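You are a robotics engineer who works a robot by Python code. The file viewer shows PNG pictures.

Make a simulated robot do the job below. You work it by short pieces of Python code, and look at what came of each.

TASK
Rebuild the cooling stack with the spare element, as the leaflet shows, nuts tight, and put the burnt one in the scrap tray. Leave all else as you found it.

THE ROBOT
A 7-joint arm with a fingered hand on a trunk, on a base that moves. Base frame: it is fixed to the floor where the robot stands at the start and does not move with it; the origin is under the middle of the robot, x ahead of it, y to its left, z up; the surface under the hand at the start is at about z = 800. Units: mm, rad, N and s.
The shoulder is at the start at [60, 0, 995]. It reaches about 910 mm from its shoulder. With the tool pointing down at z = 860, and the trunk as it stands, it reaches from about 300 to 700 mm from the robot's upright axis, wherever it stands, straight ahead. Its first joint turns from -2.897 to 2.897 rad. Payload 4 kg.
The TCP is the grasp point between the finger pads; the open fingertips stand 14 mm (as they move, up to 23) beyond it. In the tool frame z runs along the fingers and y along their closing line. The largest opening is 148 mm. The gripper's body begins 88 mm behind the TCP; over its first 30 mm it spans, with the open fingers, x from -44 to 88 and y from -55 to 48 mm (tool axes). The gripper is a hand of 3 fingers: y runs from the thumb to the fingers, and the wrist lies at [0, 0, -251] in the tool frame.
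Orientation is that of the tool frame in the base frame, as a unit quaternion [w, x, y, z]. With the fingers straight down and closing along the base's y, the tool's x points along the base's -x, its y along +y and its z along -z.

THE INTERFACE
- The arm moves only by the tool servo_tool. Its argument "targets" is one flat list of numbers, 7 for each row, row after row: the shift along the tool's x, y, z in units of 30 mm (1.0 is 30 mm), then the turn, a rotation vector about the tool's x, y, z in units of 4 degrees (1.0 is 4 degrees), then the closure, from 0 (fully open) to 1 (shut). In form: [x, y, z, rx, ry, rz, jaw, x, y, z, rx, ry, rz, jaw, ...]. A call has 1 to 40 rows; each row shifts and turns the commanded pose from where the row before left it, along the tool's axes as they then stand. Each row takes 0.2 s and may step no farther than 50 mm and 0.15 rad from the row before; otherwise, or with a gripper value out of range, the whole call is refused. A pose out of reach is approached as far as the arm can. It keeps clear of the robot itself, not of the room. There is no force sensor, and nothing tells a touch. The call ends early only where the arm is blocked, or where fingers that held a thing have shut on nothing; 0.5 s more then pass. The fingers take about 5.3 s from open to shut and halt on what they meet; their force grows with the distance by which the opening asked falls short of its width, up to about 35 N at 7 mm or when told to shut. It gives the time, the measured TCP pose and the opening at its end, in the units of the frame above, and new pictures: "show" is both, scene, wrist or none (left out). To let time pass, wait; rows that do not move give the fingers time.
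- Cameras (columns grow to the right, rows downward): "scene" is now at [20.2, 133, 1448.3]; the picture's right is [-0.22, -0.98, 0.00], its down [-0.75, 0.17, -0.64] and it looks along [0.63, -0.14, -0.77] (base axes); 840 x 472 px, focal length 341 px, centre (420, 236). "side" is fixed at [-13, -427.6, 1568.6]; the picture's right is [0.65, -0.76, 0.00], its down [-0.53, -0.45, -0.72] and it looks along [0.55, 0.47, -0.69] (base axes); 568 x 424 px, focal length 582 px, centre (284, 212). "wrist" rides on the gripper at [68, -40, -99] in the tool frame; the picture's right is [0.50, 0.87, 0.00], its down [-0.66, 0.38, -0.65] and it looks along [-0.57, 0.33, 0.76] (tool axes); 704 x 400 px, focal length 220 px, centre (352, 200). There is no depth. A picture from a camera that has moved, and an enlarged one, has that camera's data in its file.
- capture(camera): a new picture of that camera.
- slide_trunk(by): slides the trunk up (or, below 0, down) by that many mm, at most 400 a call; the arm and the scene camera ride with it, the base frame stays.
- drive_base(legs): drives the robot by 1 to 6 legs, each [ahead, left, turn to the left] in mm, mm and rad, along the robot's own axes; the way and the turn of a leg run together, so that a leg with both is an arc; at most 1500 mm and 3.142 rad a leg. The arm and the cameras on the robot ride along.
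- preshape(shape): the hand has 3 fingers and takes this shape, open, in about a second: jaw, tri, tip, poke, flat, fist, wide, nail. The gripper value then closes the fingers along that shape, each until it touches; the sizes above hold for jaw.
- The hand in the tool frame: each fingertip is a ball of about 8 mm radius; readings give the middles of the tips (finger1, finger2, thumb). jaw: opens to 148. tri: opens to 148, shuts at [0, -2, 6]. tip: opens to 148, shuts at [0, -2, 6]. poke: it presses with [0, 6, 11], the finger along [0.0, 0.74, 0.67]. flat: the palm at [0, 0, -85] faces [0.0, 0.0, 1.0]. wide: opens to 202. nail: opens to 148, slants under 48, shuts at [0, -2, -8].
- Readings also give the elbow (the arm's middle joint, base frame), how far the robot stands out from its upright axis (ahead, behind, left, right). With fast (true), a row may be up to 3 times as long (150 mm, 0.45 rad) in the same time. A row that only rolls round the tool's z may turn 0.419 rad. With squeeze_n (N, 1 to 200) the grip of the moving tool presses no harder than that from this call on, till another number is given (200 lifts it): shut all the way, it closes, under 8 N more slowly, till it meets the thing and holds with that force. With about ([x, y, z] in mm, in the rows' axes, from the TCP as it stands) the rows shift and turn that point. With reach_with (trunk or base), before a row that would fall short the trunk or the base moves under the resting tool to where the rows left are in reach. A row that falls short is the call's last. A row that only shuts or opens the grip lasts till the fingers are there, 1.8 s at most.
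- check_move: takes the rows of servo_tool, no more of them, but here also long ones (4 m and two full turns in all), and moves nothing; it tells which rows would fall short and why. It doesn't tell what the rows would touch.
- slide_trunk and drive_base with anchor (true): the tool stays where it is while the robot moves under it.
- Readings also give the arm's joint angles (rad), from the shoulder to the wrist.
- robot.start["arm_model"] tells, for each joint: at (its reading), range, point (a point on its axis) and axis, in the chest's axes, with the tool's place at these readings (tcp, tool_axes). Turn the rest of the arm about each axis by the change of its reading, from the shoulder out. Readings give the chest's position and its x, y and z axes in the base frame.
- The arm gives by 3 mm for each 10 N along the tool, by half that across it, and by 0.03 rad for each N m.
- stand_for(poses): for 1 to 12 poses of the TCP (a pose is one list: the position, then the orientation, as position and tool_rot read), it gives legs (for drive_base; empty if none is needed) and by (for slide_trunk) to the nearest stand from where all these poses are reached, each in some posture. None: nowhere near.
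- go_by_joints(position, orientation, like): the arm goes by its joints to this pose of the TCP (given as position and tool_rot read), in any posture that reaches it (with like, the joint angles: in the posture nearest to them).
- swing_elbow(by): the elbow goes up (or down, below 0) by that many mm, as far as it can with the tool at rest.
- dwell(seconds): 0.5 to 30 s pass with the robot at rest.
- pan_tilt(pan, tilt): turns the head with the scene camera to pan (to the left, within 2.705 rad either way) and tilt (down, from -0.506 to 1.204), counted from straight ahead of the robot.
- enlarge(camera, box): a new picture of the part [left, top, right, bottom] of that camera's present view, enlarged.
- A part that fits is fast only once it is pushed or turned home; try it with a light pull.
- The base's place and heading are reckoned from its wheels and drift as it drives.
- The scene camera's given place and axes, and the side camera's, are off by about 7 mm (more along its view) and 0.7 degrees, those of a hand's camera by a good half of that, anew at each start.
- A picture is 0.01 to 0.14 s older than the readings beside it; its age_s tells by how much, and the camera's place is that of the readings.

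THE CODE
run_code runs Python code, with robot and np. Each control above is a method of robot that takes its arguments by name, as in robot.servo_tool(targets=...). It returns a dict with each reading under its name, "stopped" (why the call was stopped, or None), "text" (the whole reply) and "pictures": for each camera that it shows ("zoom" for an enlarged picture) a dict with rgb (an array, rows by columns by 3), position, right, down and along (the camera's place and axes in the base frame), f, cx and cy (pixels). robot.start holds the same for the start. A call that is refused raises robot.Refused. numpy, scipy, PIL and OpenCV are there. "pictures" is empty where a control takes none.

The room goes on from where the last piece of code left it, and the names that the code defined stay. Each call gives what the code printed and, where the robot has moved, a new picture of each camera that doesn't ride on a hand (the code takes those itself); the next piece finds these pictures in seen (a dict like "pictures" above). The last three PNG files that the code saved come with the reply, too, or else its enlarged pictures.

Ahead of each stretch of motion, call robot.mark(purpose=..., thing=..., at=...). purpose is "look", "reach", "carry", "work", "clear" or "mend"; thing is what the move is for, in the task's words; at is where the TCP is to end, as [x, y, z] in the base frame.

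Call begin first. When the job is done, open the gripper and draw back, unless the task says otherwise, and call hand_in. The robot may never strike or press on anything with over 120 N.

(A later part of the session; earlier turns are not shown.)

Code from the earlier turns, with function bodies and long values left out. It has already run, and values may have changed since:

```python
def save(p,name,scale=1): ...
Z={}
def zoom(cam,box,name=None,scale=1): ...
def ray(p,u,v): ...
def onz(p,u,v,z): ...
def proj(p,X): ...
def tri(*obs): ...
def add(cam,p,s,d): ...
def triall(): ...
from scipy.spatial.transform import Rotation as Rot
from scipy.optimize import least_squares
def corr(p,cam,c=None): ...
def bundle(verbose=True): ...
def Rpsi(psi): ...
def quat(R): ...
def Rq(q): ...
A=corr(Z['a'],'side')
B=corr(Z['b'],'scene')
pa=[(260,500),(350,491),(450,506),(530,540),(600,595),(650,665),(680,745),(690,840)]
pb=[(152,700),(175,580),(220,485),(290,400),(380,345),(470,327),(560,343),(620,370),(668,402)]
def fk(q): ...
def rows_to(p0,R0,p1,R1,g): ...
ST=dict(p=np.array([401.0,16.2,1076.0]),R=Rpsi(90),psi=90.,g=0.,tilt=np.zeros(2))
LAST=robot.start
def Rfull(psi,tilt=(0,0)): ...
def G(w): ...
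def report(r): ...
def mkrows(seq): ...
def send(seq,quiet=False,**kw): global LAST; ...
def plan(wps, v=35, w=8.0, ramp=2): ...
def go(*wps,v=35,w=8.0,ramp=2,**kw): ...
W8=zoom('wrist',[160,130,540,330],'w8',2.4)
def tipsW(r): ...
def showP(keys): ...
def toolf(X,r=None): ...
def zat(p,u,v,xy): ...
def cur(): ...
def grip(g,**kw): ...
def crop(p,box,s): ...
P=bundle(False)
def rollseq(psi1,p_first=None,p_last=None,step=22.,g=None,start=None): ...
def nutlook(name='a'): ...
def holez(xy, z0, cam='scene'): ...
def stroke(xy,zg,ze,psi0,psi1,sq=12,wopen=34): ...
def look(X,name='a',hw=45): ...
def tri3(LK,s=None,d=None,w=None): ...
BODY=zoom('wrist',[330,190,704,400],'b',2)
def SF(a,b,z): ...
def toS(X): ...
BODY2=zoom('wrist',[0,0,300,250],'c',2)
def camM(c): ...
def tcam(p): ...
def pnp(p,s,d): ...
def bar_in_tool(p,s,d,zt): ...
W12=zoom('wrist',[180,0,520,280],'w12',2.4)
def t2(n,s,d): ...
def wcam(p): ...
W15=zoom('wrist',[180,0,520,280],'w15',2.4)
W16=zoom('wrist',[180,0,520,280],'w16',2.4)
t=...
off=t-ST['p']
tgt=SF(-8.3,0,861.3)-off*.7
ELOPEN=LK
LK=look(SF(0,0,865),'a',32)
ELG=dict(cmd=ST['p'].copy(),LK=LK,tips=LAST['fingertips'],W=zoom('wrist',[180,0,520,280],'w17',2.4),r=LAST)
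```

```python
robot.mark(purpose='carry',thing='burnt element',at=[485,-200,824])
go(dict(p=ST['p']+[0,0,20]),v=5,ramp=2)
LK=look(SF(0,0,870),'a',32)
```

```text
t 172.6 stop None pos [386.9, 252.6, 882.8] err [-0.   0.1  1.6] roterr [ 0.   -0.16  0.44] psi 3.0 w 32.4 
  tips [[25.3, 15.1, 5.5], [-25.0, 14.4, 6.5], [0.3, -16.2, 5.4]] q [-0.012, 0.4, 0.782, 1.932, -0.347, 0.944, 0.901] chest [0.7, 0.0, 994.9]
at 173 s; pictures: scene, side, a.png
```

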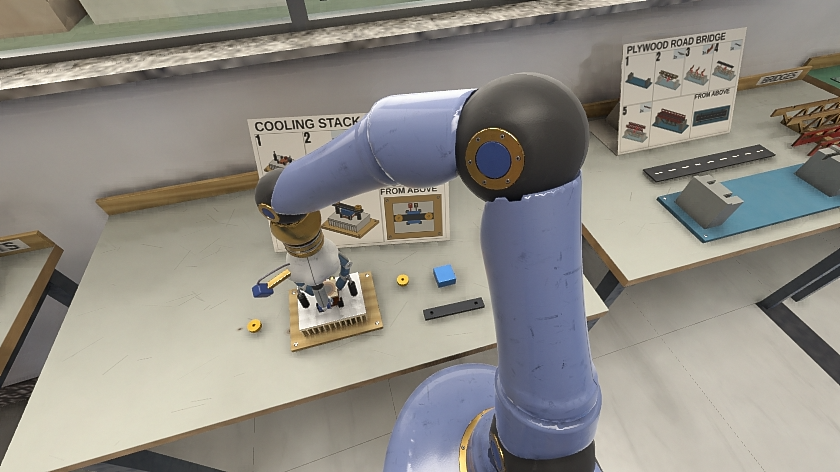

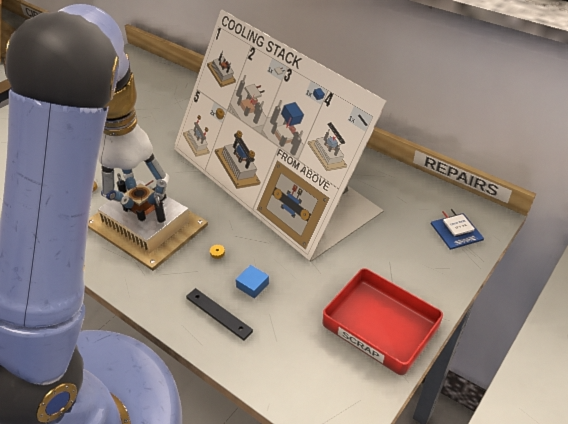

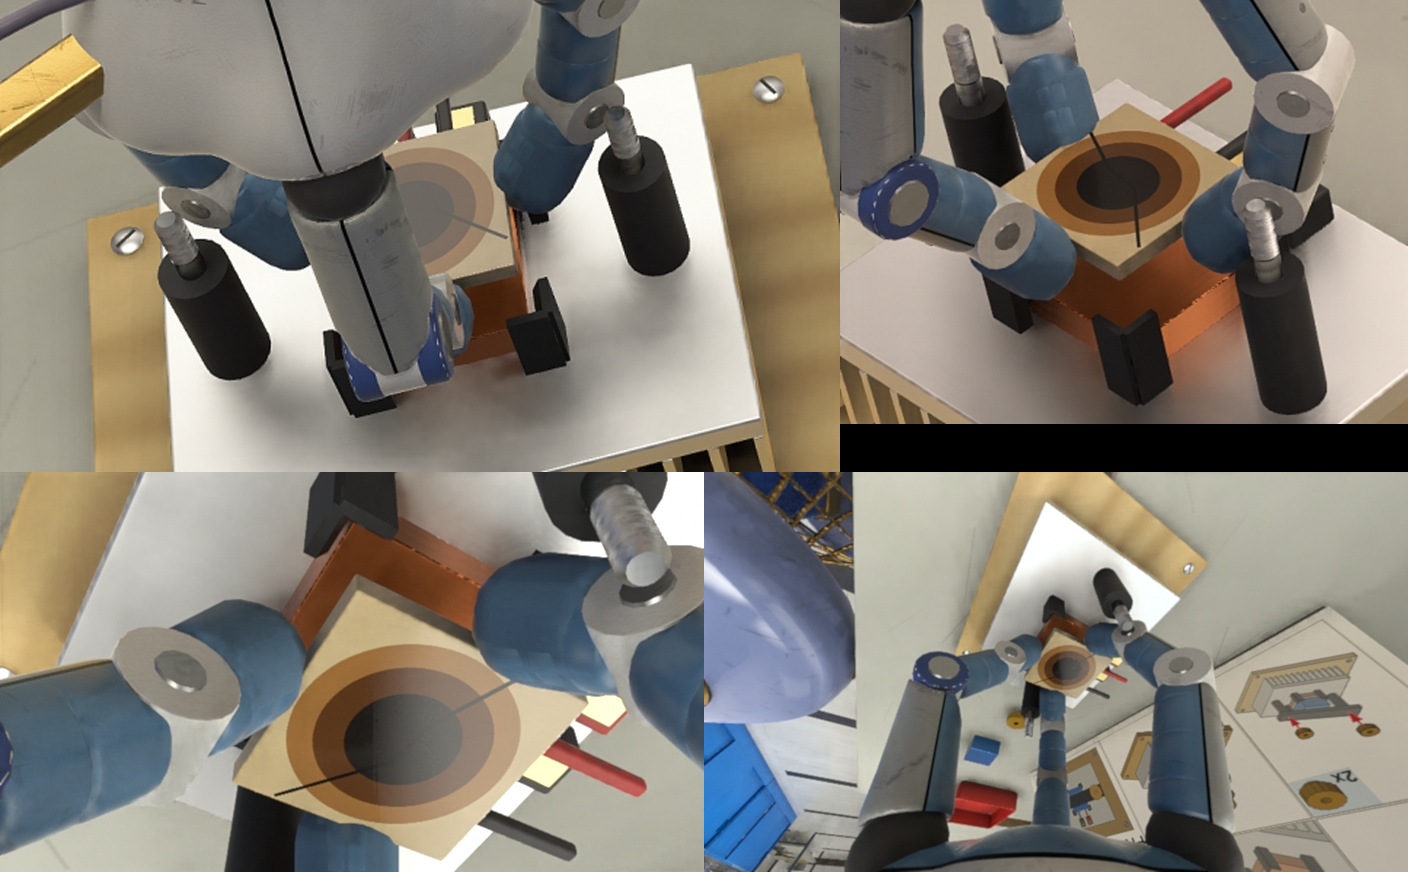

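```python
ELHELD=LK
robot.mark(purpose='carry',thing='burnt element',at=[485,-207,821])
go(dict(p=ST['p']+[0,0,40],v=14),dict(p=[392,200,945]),dict(p=[425,-20,940],psi=25),dict(p=[480,-190,885],psi=52),dict(p=[485,-207,845],psi=58,v=18),dict(p=[485,-207,821],v=8))
LK=look([490,-200,815],'a',50)
def axd(p,u,v,c=(0,0)):
    X=zat(p,u,v,c);return (X.round(0),np.hypot(X[0]-c[0],X[1]-c[1]).round())
b1=corr(BODY,'wrist');b2=corr(BODY2,'wrist')
print('lattice',[axd(b1,u/2,v/2) for u,v in [(243,180),(262,275)]],[axd(b2,u/2,v/2) for u,v in [(430,277),(500,287)]])
print('chest',[axd(b2,u/2,v/2,(40,0)) for u,v in [(170,0),(250,70),(380,195),(430,277),(497,400),(497,550),(400,680),(250,728)]])
print('chest',[axd(b1,u/2,v/2,(40,0)) for u,v in [(860,157),(930,215),(972,315),(385,175),(265,285),(210,470)]])
zoom('scene',[480,290,640,420],'b',1.5);zoom('side',[340,300,520,424],'c',1.5)
for ps in ([[752,-199,822]+quat(Rpsi(60))],[[752,-199,822]+quat(Rpsi(60)),[745,-199,850]+quat(Rpsi(60))],[[720,-199,822]+quat(Rpsi(60))],[[752,0,822]+quat(Rpsi(60))],[[752,199,822]+quat(Rpsi(60))]):
    print(robot.stand_for(poses=ps)['text'])
```

```text
t 177.6 stop None pos [490.5, -205.5, 821.5] err [5.5 1.5 0.5] roterr [ 0.16 -0.28  0.42] psi 58.0 w 31.5 
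  tips [[25.3, 15.1, 5.5], [-25.6, 14.8, 5.8], [0.3, -16.2, 5.4]] q [0.84, 0.618, 0.522, 1.738, -0.377, 0.883, -1.176] chest [0.9, -0.1, 994.5]
lattice [(array([-42., 165., 563.]), np.float64(171.0)), (array([-43., 164., 653.]), np.float64(170.0))] [(array([ 36., -33., 502.]), np.float64(49.0)), (array([ 52., -43., 458.]), np.float64(67.0))]
chest [(array([-17.,  93., 578.]), np.float64(109.0)), (array([ -8.,  68., 555.]), np.float64(83.0)), (array([ 23.,  18., 522.]), np.float64(25.0)), (array([ 54., -13., 530.]), np.float64(19.0)), (array([115., -49., 568.]), np.float64(90.0)), (array([178., -65., 672.]), np.float64(152.0)), (array([196., -66., 770.]), np.float64(169.0)), (array([172., -64., 814.]), np.float64(147.0))]
chest [(array([164., -98., 721.]), np.float64(158.0)), (array([168., -99., 761.]), np.float64(162.0)), (array([154., -94., 804.]), np.float64(147.0)), (array([  6.,  71., 599.]), np.float64(79.0)), (array([ -5., 173., 686.]), np.float64(179.0)), (array([  5., 226., 810.]), np.float64(228.0))]
legs: [[225.0, 75.0, 0.0]]
by: -200.0
legs: [[150.0, 75.0, 0.0], [0.0, 0.0, 0.262]]
by: 100.0
legs: [[225.0, 75.0, 0.0]]
by: -200.0
legs: [[225.0, 75.0, 0.0]]
by: -200.0
legs: [[150.0, 150.0, 0.0], [0.0, 0.0, 0.262]]
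by: 100.0
at 178 s; pictures: scene, side, a.png, b.png, c.png
```

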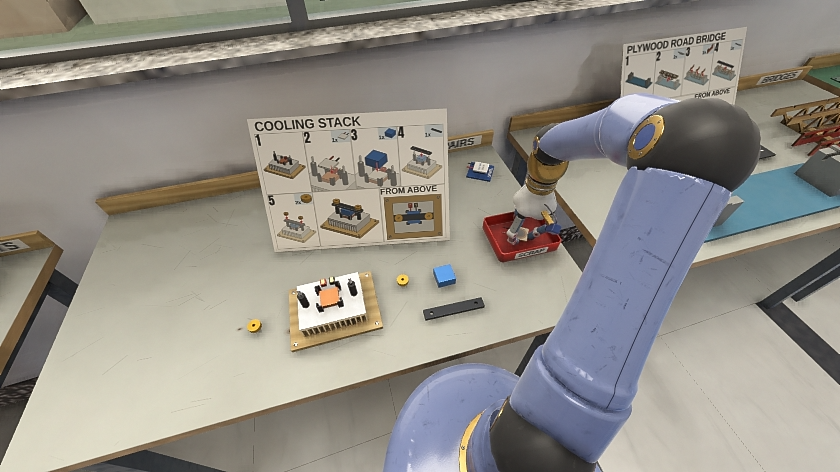

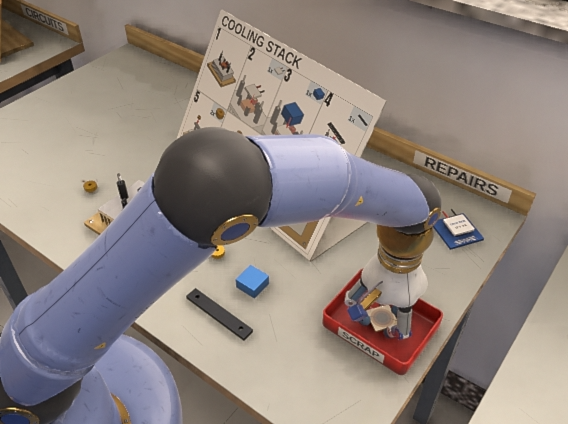

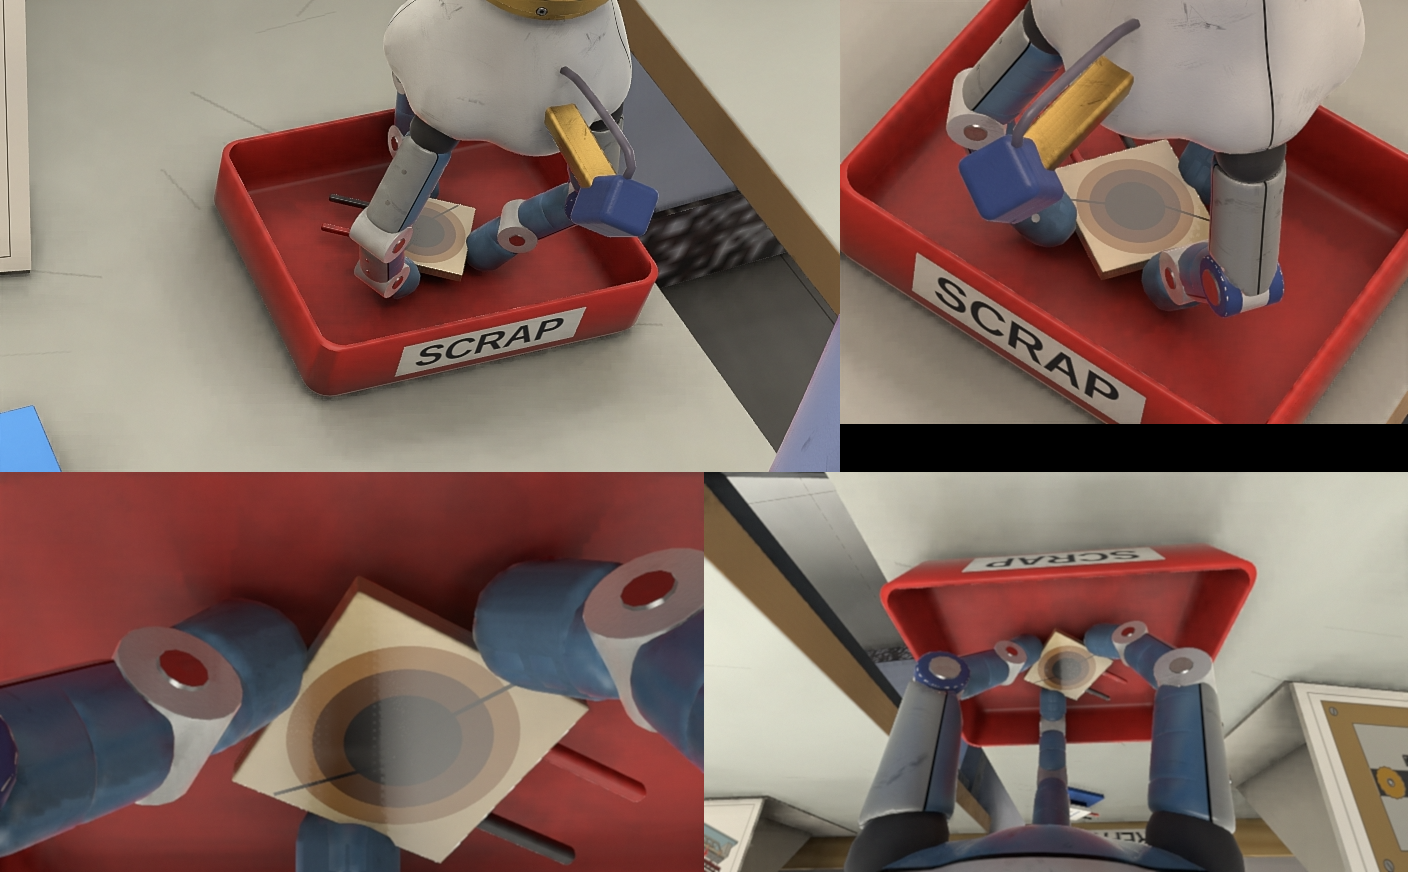

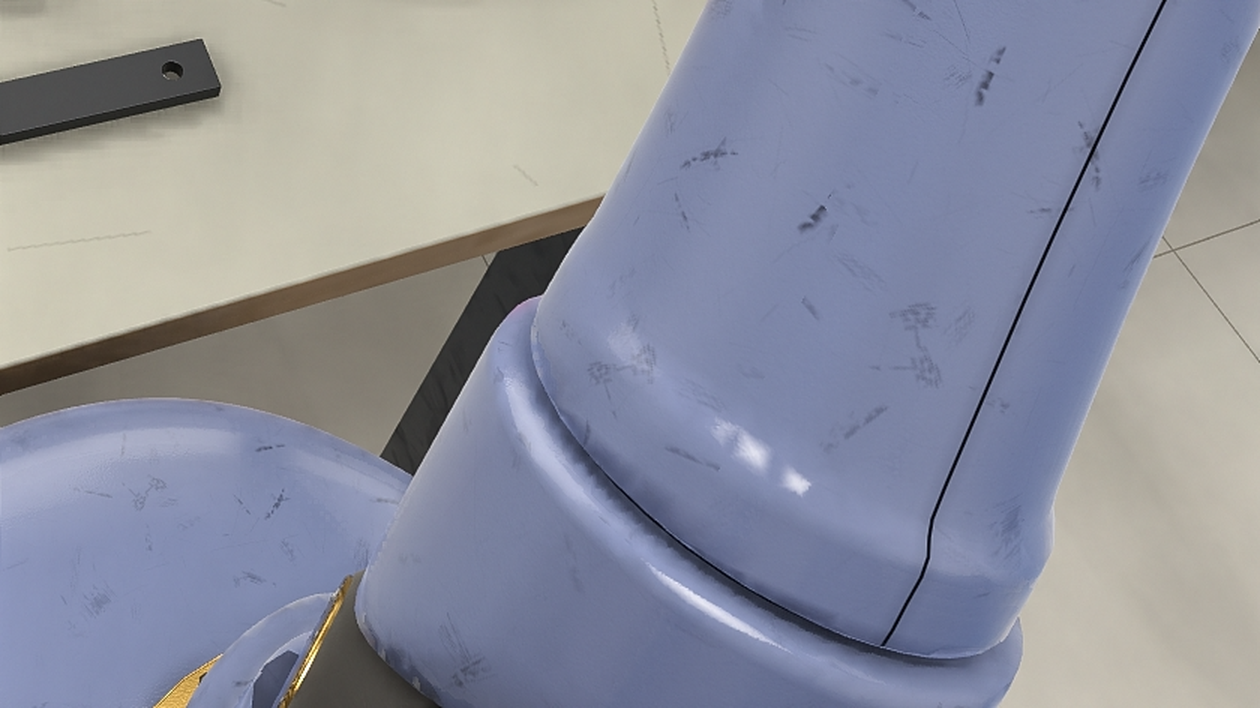

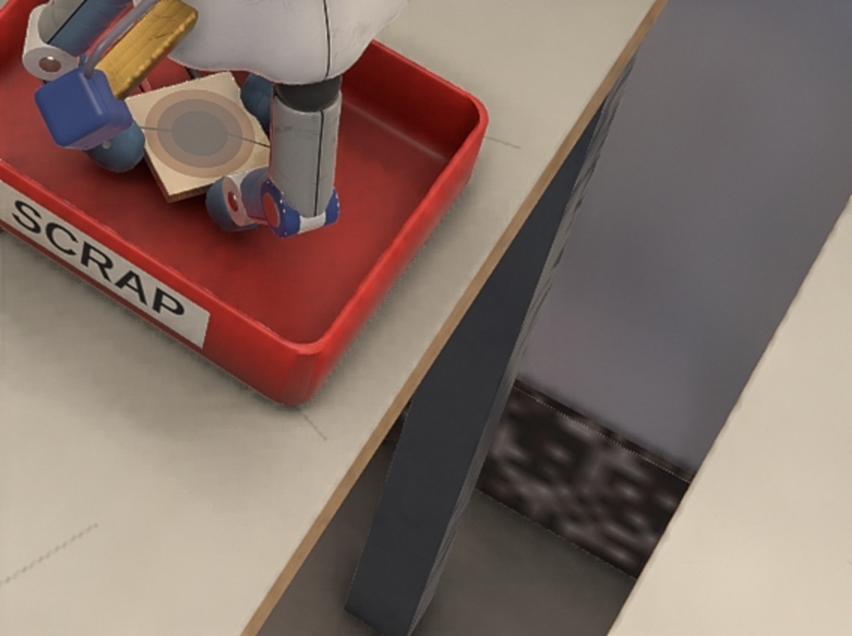

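```python
ST.update(p=np.array([489.6,-206.2,821.2]),psi=58.4,R=Rpsi(58.4))
print('back leg foot',onz(corr(Z['c'],'side'),345/1.5,607/1.5,0),onz(corr(Z['c'],'side'),400/1.5,645/1.5,0))
print('right edge',[onz(corr(Z['c'],'side'),u/1.5,v/1.5,800) for u,v in [(243,634),(655,0)]])
cb=corr(Z['b'],'scene')
for z in (0,200,400,600): print(z,onz(cb,498/1.5,252/1.5,z),onz(cb,383/1.5,455/1.5,z),[onz(B,u/1.5,v/1.5,z).round() for u,v in [(681,236),(738,219),(790,208)]])
e=onz(cb,300/1.5,281/1.5,800);print(e,zat(cb,298/1.5,310/1.5,e))
robot.mark(purpose='clear',thing='burnt element',at=[490,-206,890])
grip(G(54),quiet=True)
go(dict(p=[489.6,-206.2,850],v=12),dict(p=[520,-205,895],psi=60))
zoom('scene',[0,230,240,472],'a',1.5);zoom('scene',[560,150,840,400],'b',1.5)
Wq=robot.capture(camera='wrist')['pictures']['wrist'];save(Wq,'c.png',2)
```

```text
back leg foot [ 812.799 -208.667    0.   ] [ 813.422 -246.005    0.   ]
right edge [array([ 364.197, -302.453,  800.   ]), array([ 656.185, -285.823,  800.   ])]
0 [ 531.894 -475.42     0.   ] [ 401.419 -321.469    0.   ] [array([ 538., -467.,    0.]), array([ 543., -547.,    0.]), array([ 542., -618.,    0.])]
200 [ 460.631 -389.884  200.   ] [ 348.198 -257.221  200.   ] [array([ 466., -383.,  200.]), array([ 471., -452.,  200.]), array([ 470., -514.,  200.])]
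400 [ 389.367 -304.347  400.   ] [ 294.977 -192.973  400.   ] [array([ 395., -300.,  400.]), array([ 398., -358.,  400.]), array([ 398., -409.,  400.])]
600 [ 318.104 -218.81   600.   ] [ 241.756 -128.725  600.   ] [array([ 323., -216.,  600.]), array([ 326., -263.,  600.]), array([ 326., -304.,  600.])]
[252.478 -59.359 800.   ] [250.427 -61.701 777.368]
t 180.6 stop None pos [518.4, -204.7, 896.1] err [-1.6  0.3  1.1] roterr [ 0.08 -0.14 -0.13] psi 60.0 w 53.5 
  tips [[29.7, 18.3, 6.2], [-29.8, 17.8, 6.0], [0.0, -34.6, 5.9]] q [0.808, 0.585, 0.557, 1.536, -0.326, 1.114, -1.223] chest [1.0, -0.1, 994.5]
at 181 s; pictures: scene, side, a.png, b.png, c.png
```

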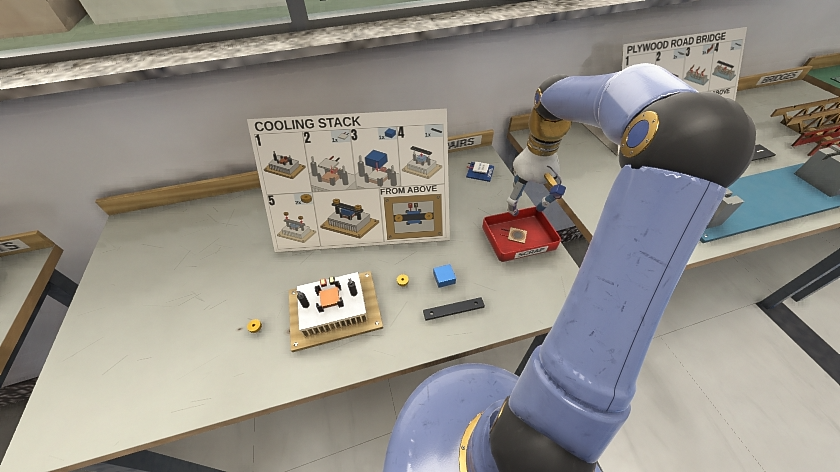

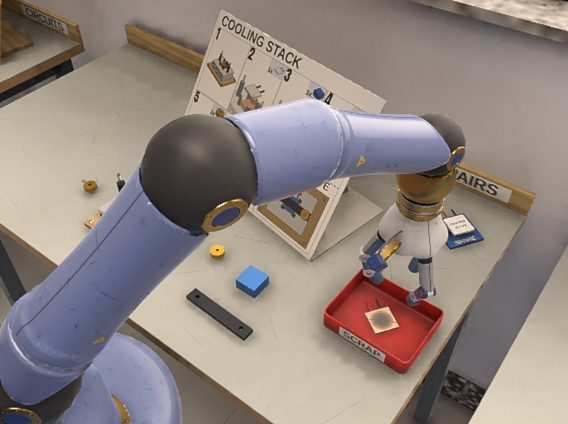

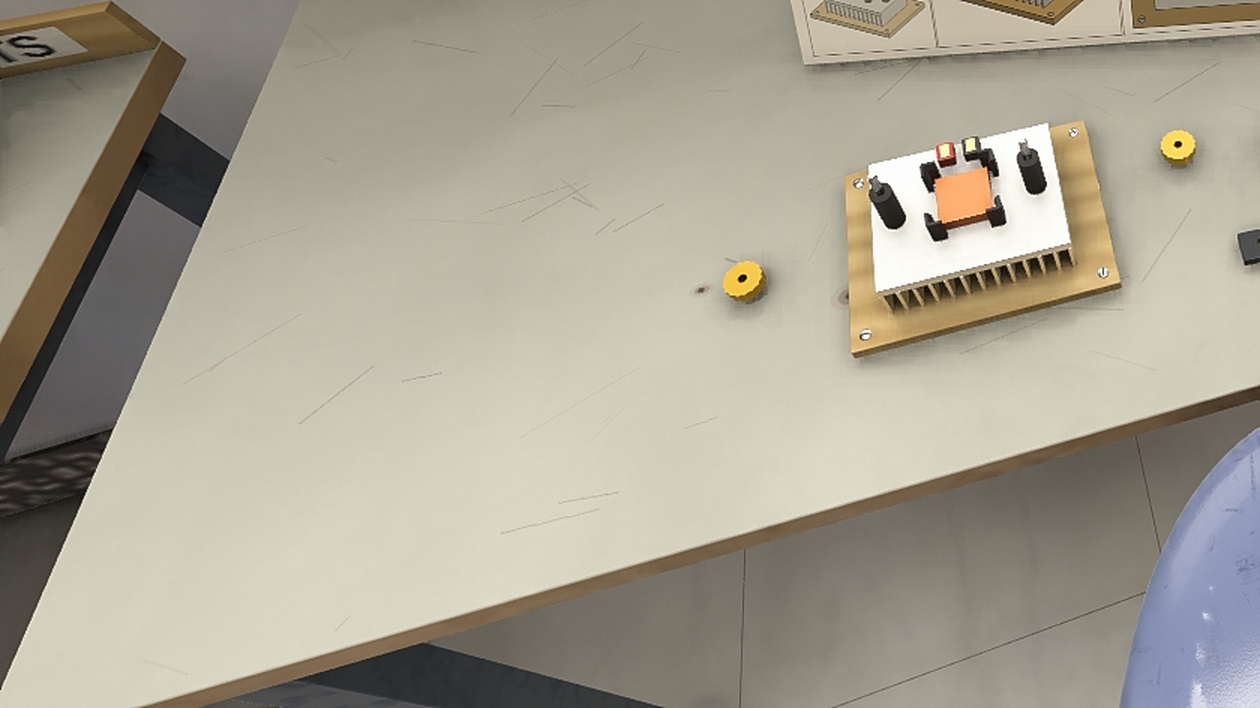

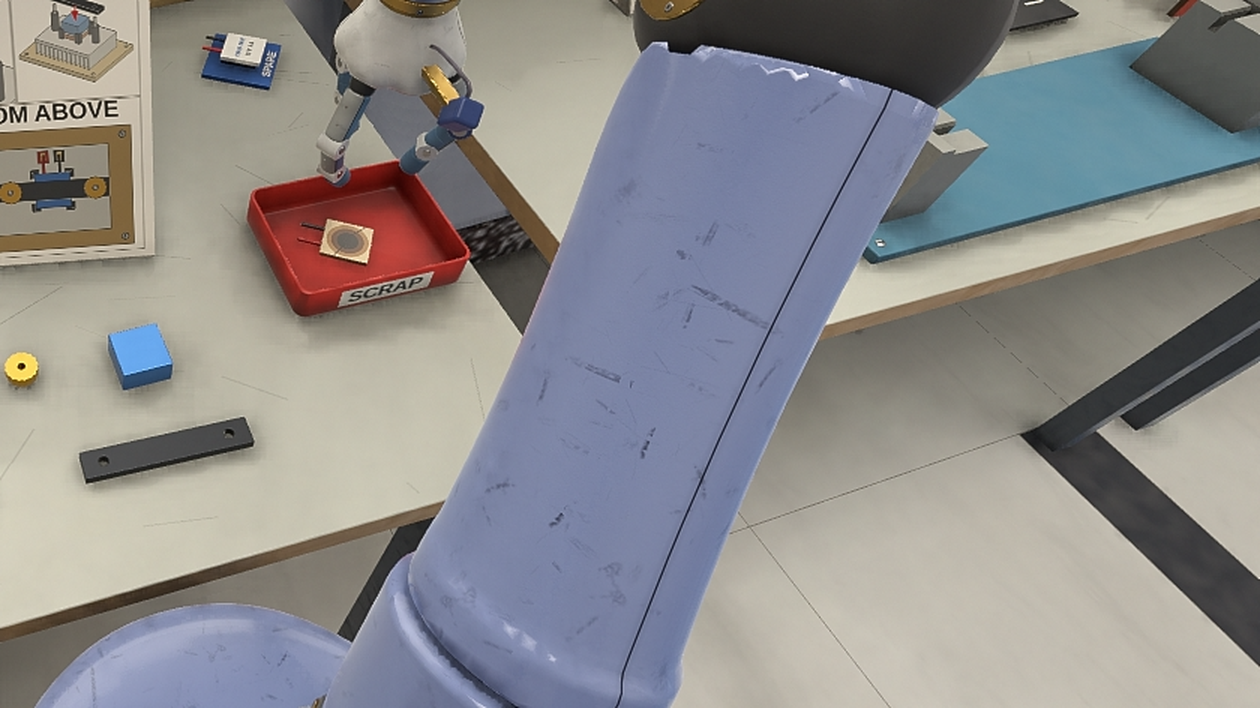

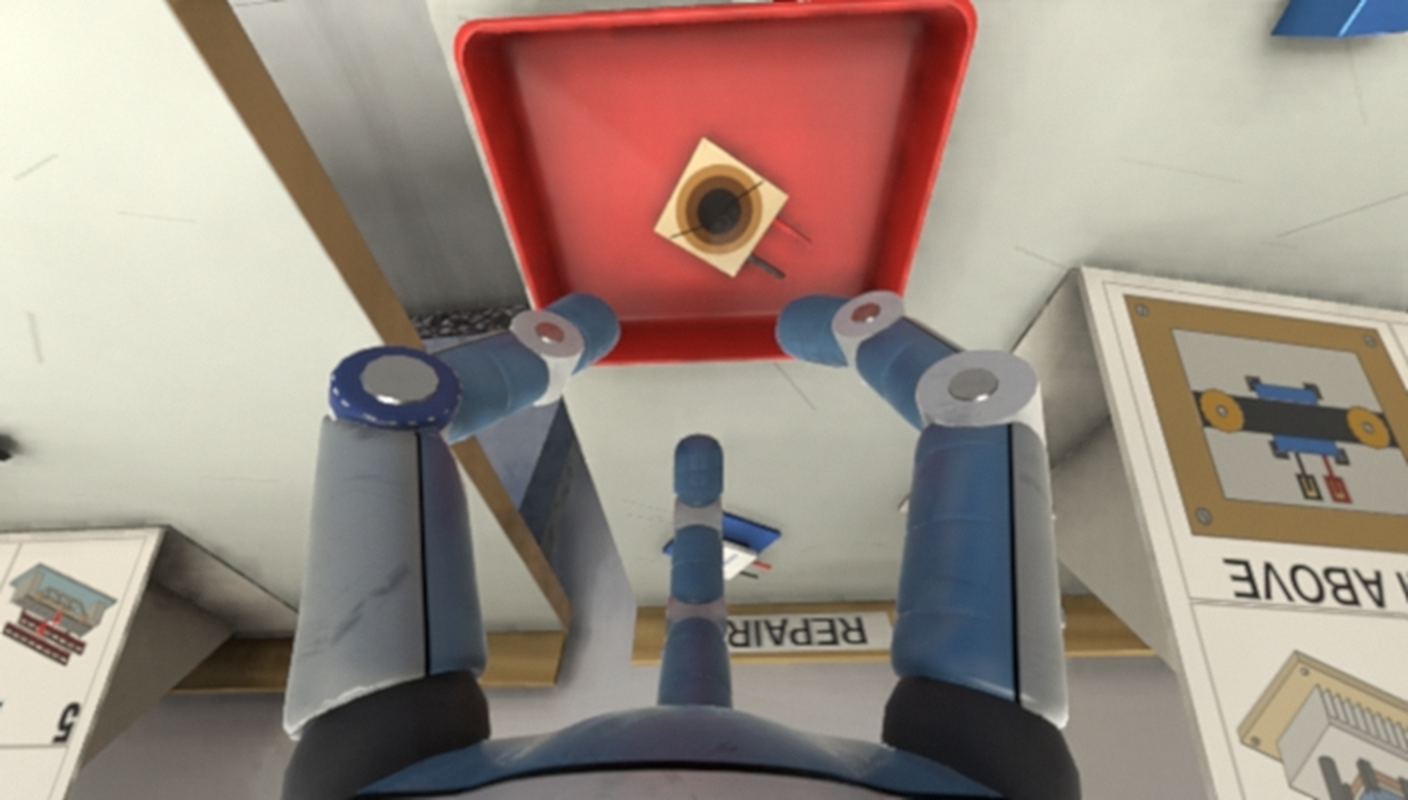

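```python
RAYS=[ray(A,u/2,v/2) for u,v in pa]+[ray(B,u/1.5,v/1.5) for u,v in pb]
RAYS+=[ray(b2,u/2,v/2) for u,v in [(170,0),(250,72),(315,132),(378,197),(430,277),(470,345),(497,402),(497,550),(460,625),(400,680),(330,712),(250,728),(100,724)]]
RAYS+=[ray(b1,u/2,v/2) for u,v in [(860,157),(900,188),(945,240),(972,315),(955,390),(895,457),(385,175),(320,222),(265,285),(230,360),(210,470),(222,570)]]
w17=corr(ELG['W'],'wrist');RAYS+=[ray(w17,u/2.4,v/2.4) for u,v in [(0,333),(50,388),(97,455),(115,750),(70,815),(0,860)]]
w15=corr(W15,'wrist');RAYS+=[ray(w15,u/2.4,v/2.4) for u,v in [(0,236),(80,322),(130,410),(165,520),(165,690),(110,765),(0,828)]]
w8=corr(W8,'wrist');RAYS+=[ray(w8,u/2.4,v/2.4) for u,v in [(705,772),(778,720),(358,745),(392,766)]]
ts=np.linspace(100,1100,500);PT=np.array([o+ts[:,None]*d for o,d in RAYS])
def rho(x,Pt):
    cx,cy,a,b,th,n=x[:6];d=Pt[...,:2]-[cx,cy];u=d@[np.cos(th),np.sin(th)];v=d@[-np.sin(th),np.cos(th)]
    return (np.abs(u/a)**n+np.abs(v/b)**n)**(1/n)
def F(x,Pt):
    zc,hu,hd,mu,md=x[6:];dz=Pt[...,2]-zc;m=np.where(dz>0,mu,md)
    return (rho(x,Pt)**m+np.abs(dz/np.where(dz>0,hu,hd))**m)**(1/m)
for hd0 in (60,120,200):
    o=least_squares(lambda x:(F(x,PT).min(1)-1)*170,[30,50,200,180,0,2,770,60,hd0,3,2],bounds=([-100,-100,100,100,-2,1.5,650,10,20,1.2,1.2],[150,150,350,350,2,5,830,200,400,8,8]),x_scale=[10,10,10,10,.1,.1,10,10,10,.2,.2])
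    print(o.x.round(2),np.sqrt(np.mean(o.fun**2)).round(2))
    gx,gy=np.meshgrid(np.arange(-100,300,2.),np.arange(-200,300,4.));out=[]
    for z in (780,720,700,680,660,640,620,600):
        ins=F(o.x,np.stack([gx,gy,gx*0+z],-1))<1;out.append((z,gx[ins].max() if ins.any() else None))
    print(out)
save(np.hstack([crop(BODY2,(60,0,300,240),3),crop(ELG['W'],(0,0,120,240),3),crop(W12,(0,0,120,240),3)]),'a.png')
```

```text
[ 42.74  58.7  191.94 148.02  -0.47   2.2  758.69  77.22 108.52   7.39
   1.52] 5.23
[(780, np.float64(228.0)), (720, np.float64(202.0)), (700, np.float64(176.0)), (680, np.float64(142.0)), (660, np.float64(92.0)), (640, None), (620, None), (600, None)]
[ 42.31  58.46 192.14 148.35  -0.47   2.19 757.86  76.72 109.74   7.99
   1.49] 5.22
[(780, np.float64(228.0)), (720, np.float64(202.0)), (700, np.float64(176.0)), (680, np.float64(142.0)), (660, np.float64(96.0)), (640, None), (620, None), (600, None)]
[ 42.6   58.51 192.07 148.51  -0.47   2.2  758.17  78.08 111.44   7.16
   1.48] 5.23
[(780, np.float64(228.0)), (720, np.float64(202.0)), (700, np.float64(176.0)), (680, np.float64(144.0)), (660, np.float64(98.0)), (640, None), (620, None), (600, None)]
at 181 s; pictures: a.png
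```

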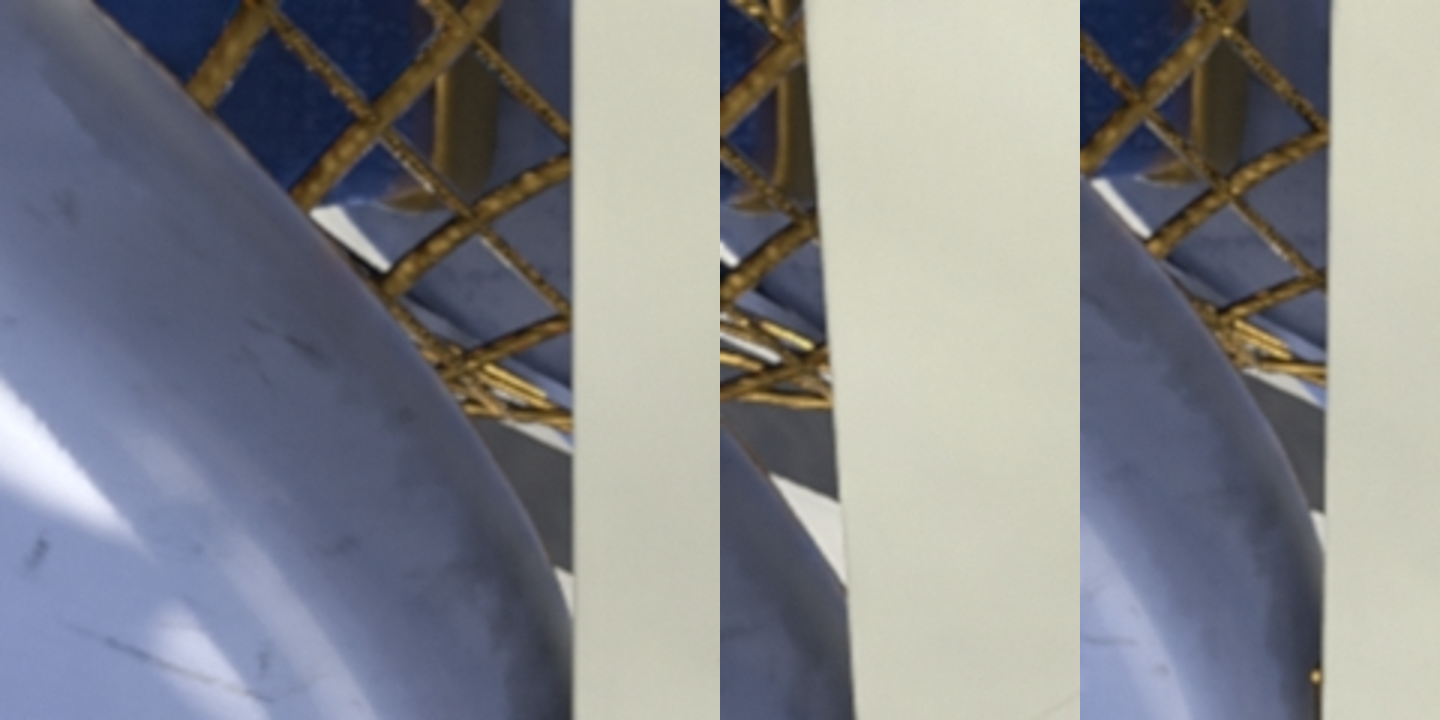

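```python
robot.mark(purpose='reach',thing='spare element',at=[751.5,-199.2,822])
r=robot.slide_trunk(by=155,anchor=True);print(r['text'])
assert not r['stopped']
r=robot.drive_base(legs=[[90,0,0]]);print(r['text']);LAST=r
Wq=robot.capture(camera='wrist')['pictures']['wrist'];save(Wq,'c.png',2)
```

```text
time_s: 183.4
position: [519.6, -205.5, 894.5]
tool_rot: [0.002, 0.26, 0.966, 0.002]
grip_width: 53.5
shape: jaw
fingertips: [[29.7, 18.3, 6.2], [-29.8, 17.8, 6.0], [0.0, -34.6, 5.9]]
joint angles: [0.752, 0.831, 0.466, 1.644, -0.483, 0.782, -1.112]
elbow: [269.5, -173.1, 1350.6]
trunk travel left (down, up): [-585.0, 5.0]
robot x, y, heading: [0.0, 2.9, -0.001]
stands out: [591.0, 285.0, 323.0, 274.0]
chest position: [-0.0, -0.3, 1147.5]
chest axes: [[1.0, 0.0, -0.0001], [0.0, 1.0, 0.0], [0.0001, 0.0, 1.0]]
head pan, tilt: [-0.222, 0.874]
time_s: 184.6
position: [610.8, -204.8, 895.1]
tool_rot: [0.001, 0.262, 0.965, 0.001]
grip_width: 53.5
shape: jaw
fingertips: [[29.7, 18.3, 6.2], [-29.8, 17.8, 6.0], [0.0, -34.6, 5.9]]
joint angles: [0.752, 0.829, 0.466, 1.644, -0.483, 0.784, -1.112]
elbow: [358.4, -171.9, 1351.8]
trunk travel left (down, up): [-583.0, 7.0]
robot x, y, heading: [90.3, 2.0, 0.0]
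stands out: [592.0, 322.0, 323.0, 274.0]
chest position: [91.4, 0.7, 1148.9]
chest axes: [[1.0, -0.0003, -0.0016], [0.0003, 1.0, 0.0], [0.0016, 0.0, 1.0]]
head pan, tilt: [-0.222, 0.874]
at 185 s; pictures: scene, side, c.png
```

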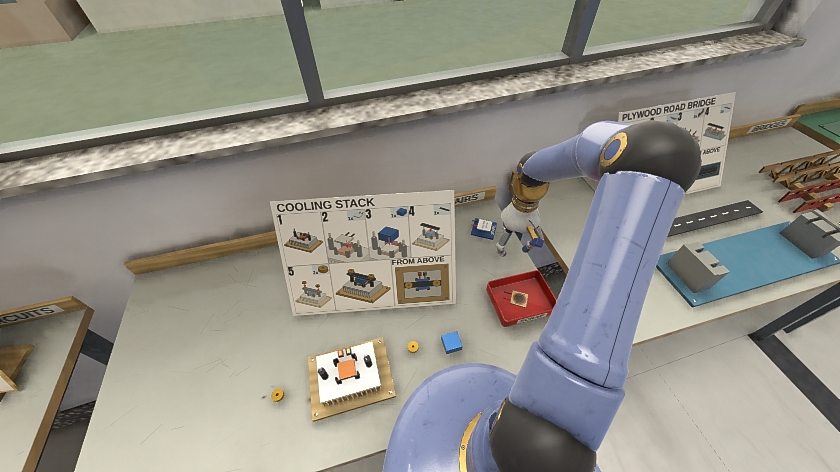

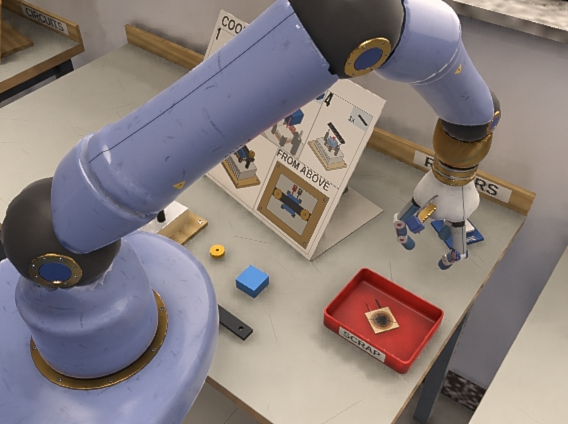

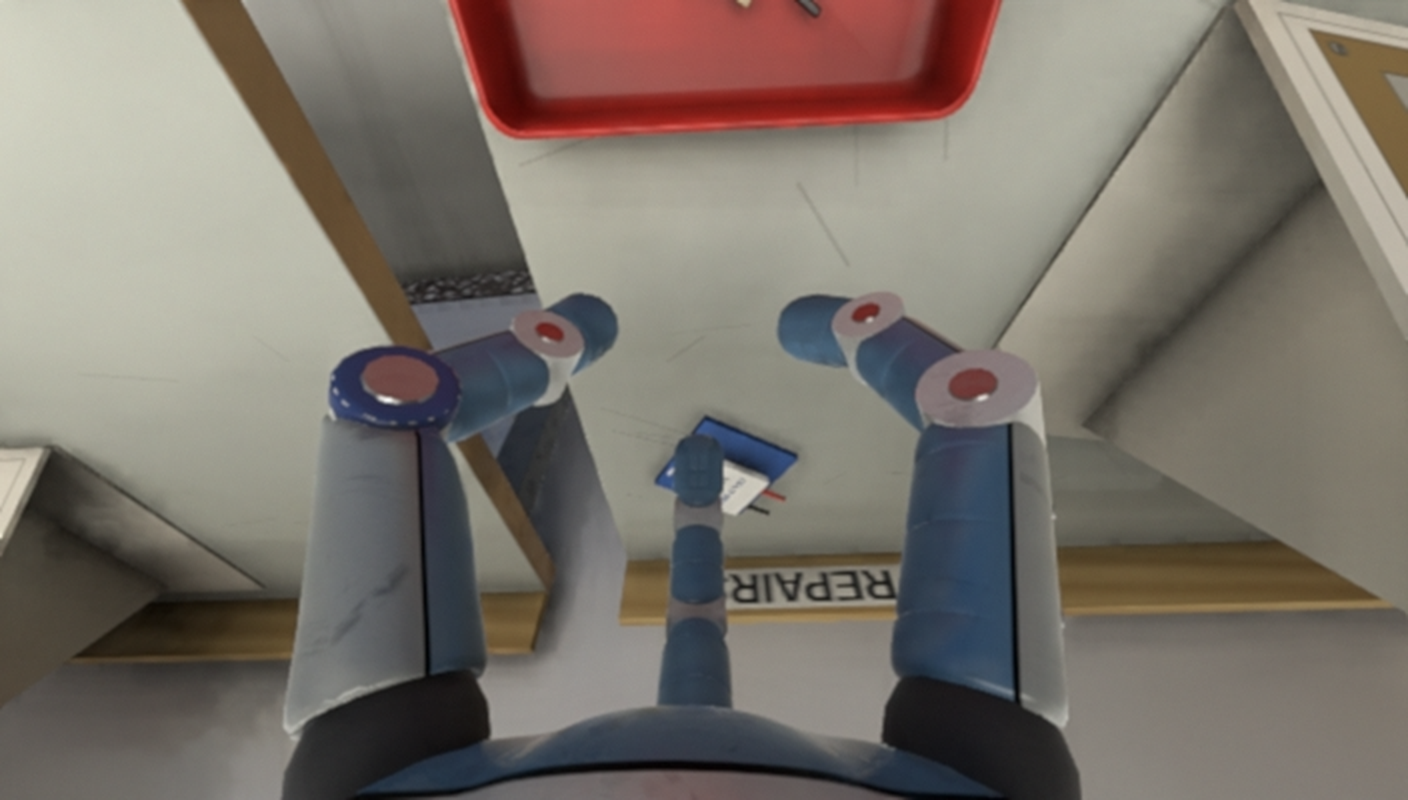

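```python
ST.update(p=np.array([610.2,-205,895.]),psi=59.8,R=Rpsi(59.8))
EC=(P['eBL']+P['eRF'])/2;dl=P['eRL']-P['eRF'];print(EC,np.degrees(np.arctan2(dl[1],dl[0])))
u=np.array([.5,.866,0]);tp=EC-8.3*u
go(dict(p=[700,-201,878]),dict(p=[tp[0],tp[1],845],psi=60,v=20),v=30)
W18=zoom('wrist',[250,80,450,240],'w18',2.4)
LK=look(EC,'a',35)
```

```text
[ 754.183 -193.121  818.604] 59.784164424472664
t 186.8 stop None pos [747.1, -200.2, 844.9] err [-2.9  0.1 -0.1] roterr [ 0.25  0.05 -0.13] psi 60.0 w 53.5 
  tips [[29.7, 18.3, 6.2], [-29.8, 17.8, 6.0], [0.0, -34.6, 5.9]] q [0.496, 1.281, 0.442, 0.833, -0.473, 1.105, -1.18] chest [90.5, 0.1, 1148.9]
at 187 s; pictures: scene, side, w18.png, a.png
```

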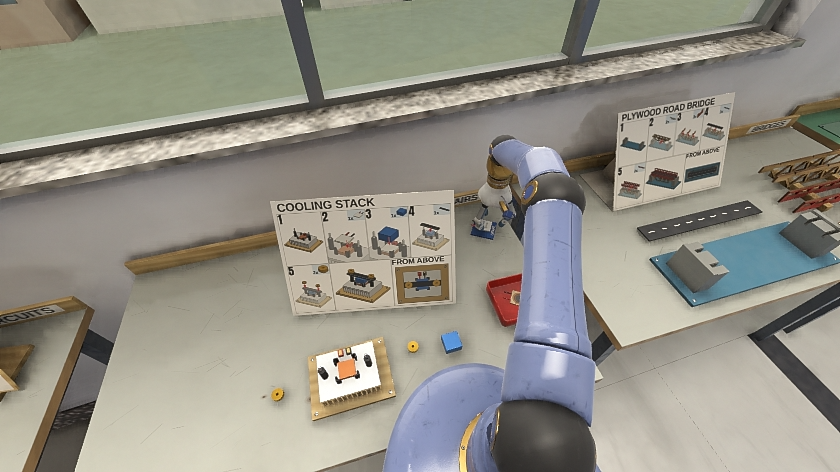

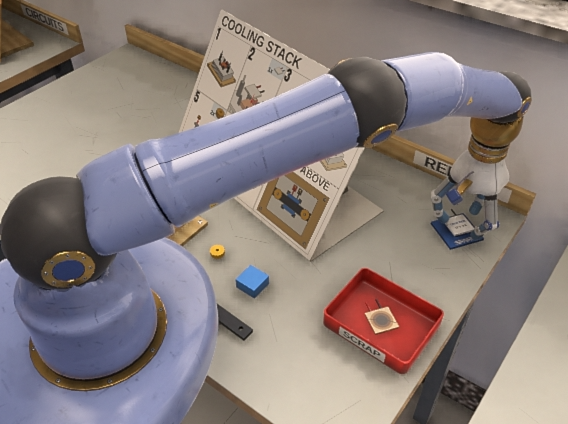

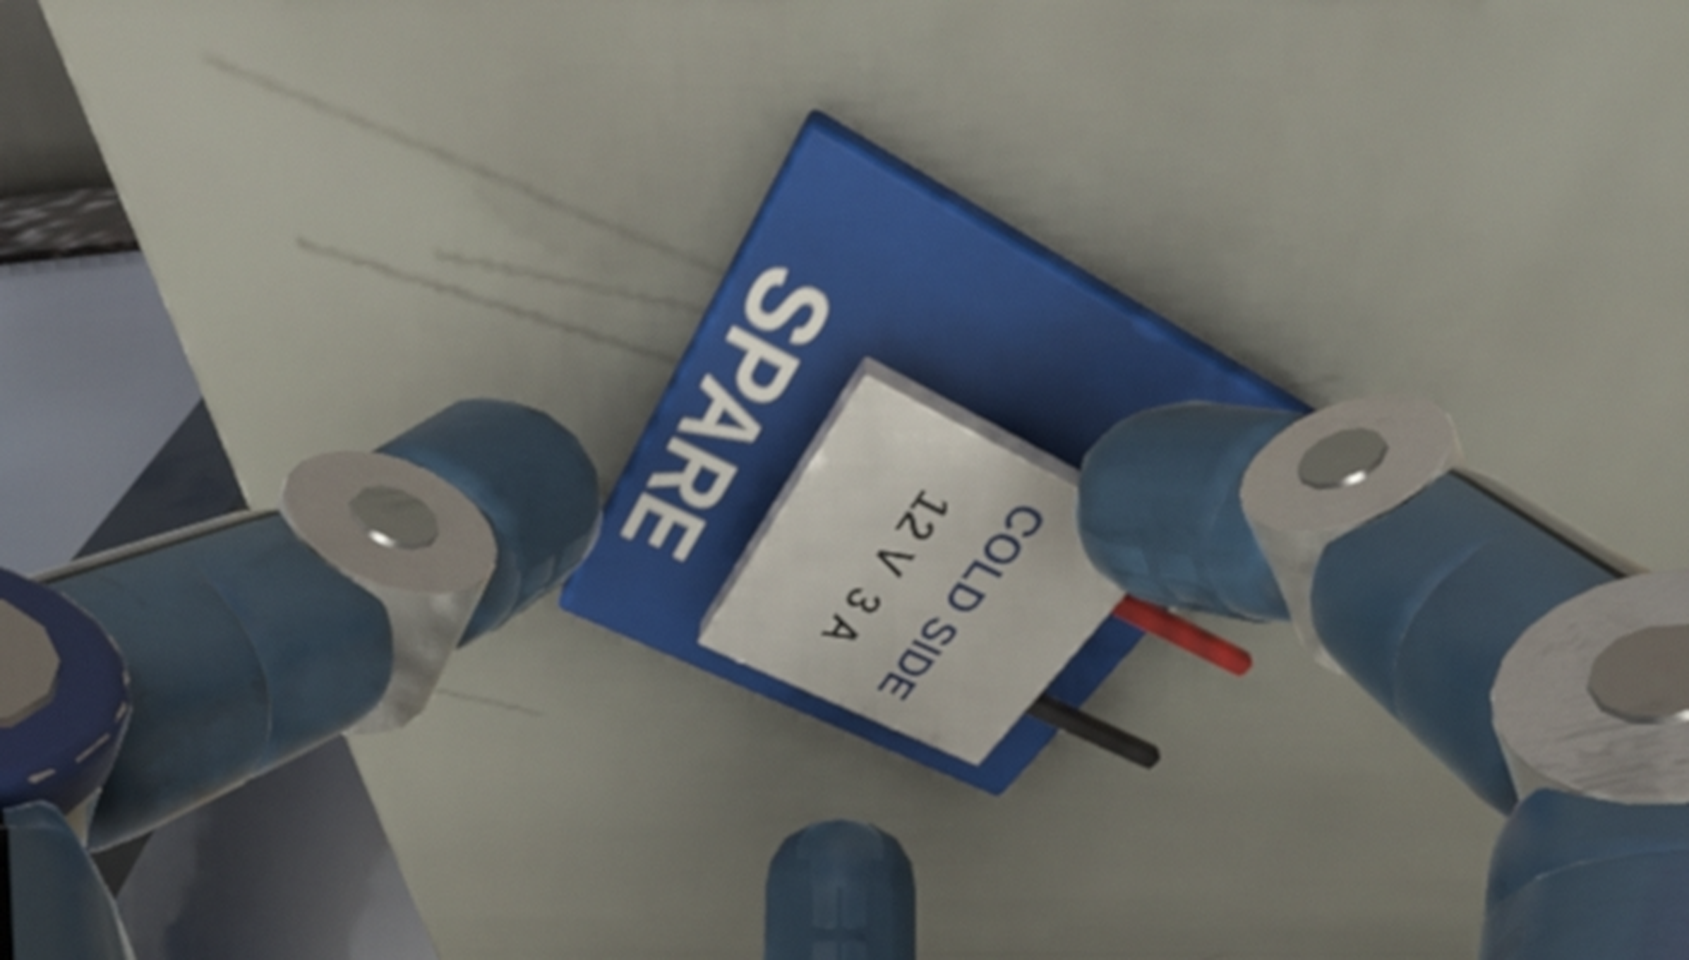

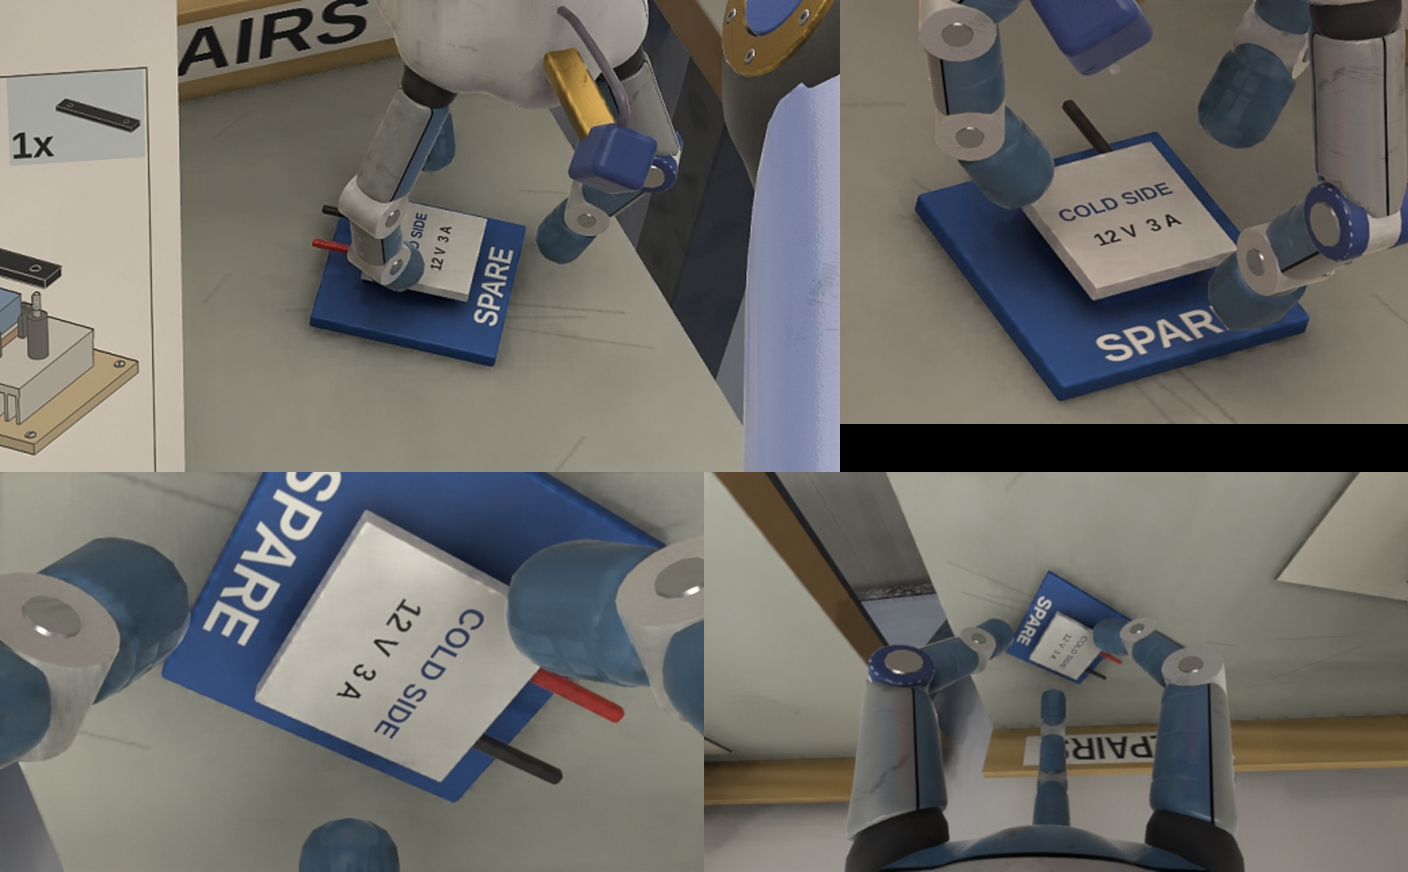

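```python
ME=dict(FL=(20,-20,0),FR=(-20,-20,0),BR=(-20,20,0),BL=(20,20,0),lR=(9.1,42.5,2.3),lB=(-9.1,42.5,2.3))
def fitobj(p,s,d,M,free_tilt=False,dv=0,zprior=None):
    X=np.array([M[k] for k in d],float);uv=(np.array(list(d.values()),float)-[0,dv])/s;c=tcam(p)
    def f(x):
        r=np.r_[(proj(c,Rot.from_rotvec(x[3:]).apply(X)+x[:3])-uv).ravel(),x[3:5]/(.2 if free_tilt else .001)]
        return r if zprior is None else np.r_[r,(x[2]-zprior[0])/zprior[1]]
    o=least_squares(f,[0,0,10,0,0,0]);print('pos',o.x[:3].round(2),'rot',np.degrees(o.x[3:]).round(2),'res',np.abs(o.fun[:2*len(X)]).max().round(1));return o.x
fitobj(ELHELD[2],1,dict(FL=(360,591),FR=(235,781),BR=(441,859),BL=(588,703)),ME,True,472)
fitobj(ELHELD[2],1,dict(FL=(360,591),FR=(235,781),BR=(441,859),BL=(588,703),lR=(643,786),lB=(574,852)),ME,True,472)
fitobj(ELOPEN[2],1,dict(FL=(339,593),FR=(227,774),BR=(433,858)),ME,False,472)
fitobj(W18,2.4,dict(FL=(869,374),FR=(699,641),BR=(978,765)),ME)
fitobj(W18,2.4,dict(FL=(869,374),FR=(699,641),BR=(978,765),lR=(1247,664),lB=(1155,757)),ME)
Xs={n:tri3(LK,s,d) for n,s,d in [('FL',(470,290),(1094,286)),('th',(586,219.5),(1253,258.5)),('f1',(397,267),(969,137)),('lB',(324,210),(1069,105))]}
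print(Xs)
o,d=ray(tcam(W18),394/2.4,517/2.4);print('thumb pin',o+d*(9-o[0])/d[0])
```

```text
pos [ 0.01 10.18  4.58] rot [ 2.25 -0.46  0.28] res 0.3
pos [-0.09 10.22  4.77] rot [ 2.85 -0.76  0.48] res 1.4
pos [-2.85  9.35  7.6 ] rot [-0.02  0.01 -1.19] res 2.8
pos [ 0.3  11.41 25.72] rot [0.   0.   0.21] res 0.2
pos [-1.1  11.98 28.32] rot [ 0.01 -0.01  0.08] res 2.0
{'FL': (array([ 725.016, -200.205,  821.098]), [0.17850749958575768, 0.1785074995857166]), 'th': (array([ 717.616, -235.835,  859.784]), [0.5322011626563765, 0.5322011626564307]), 'f1': (array([ 714.968, -163.821,  855.428]), [0.5428334719620854, 0.542833471962242]), 'lB': (array([ 782.027, -162.731,  815.723]), [0.8412253336525441, 0.8412253336527826])}
thumb pin [  9.    -43.851 -14.568]
at 187 s; pictures: none, as the robot has not moved
```

```python
d=ST['R']@np.array([.25,4.1,21.9]);p1=ST['p']+d
robot.mark(purpose='reach',thing='spare element',at=p1.tolist())
go(dict(p=[p1[0],p1[1],836],psi=59.8),dict(p=p1,v=5),v=7,ramp=1)
W19=zoom('wrist',[290,130,410,230],'w19',2)
LK=look(EC,'a',35)
```

```text
t 188.0 stop None pos [750.6, -196.1, 823.4] err [-1.3  0.5  0.3] roterr [ 0.11 -0.03 -0.18] psi 59.8 w 53.5 
  tips [[29.7, 18.3, 6.2], [-29.8, 17.8, 6.0], [0.0, -34.6, 5.9]] q [0.48, 1.33, 0.433, 0.799, -0.475, 1.084, -1.176] chest [90.4, 0.0, 1148.9]
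at 188 s; pictures: scene, side, w19.png, a.png
```

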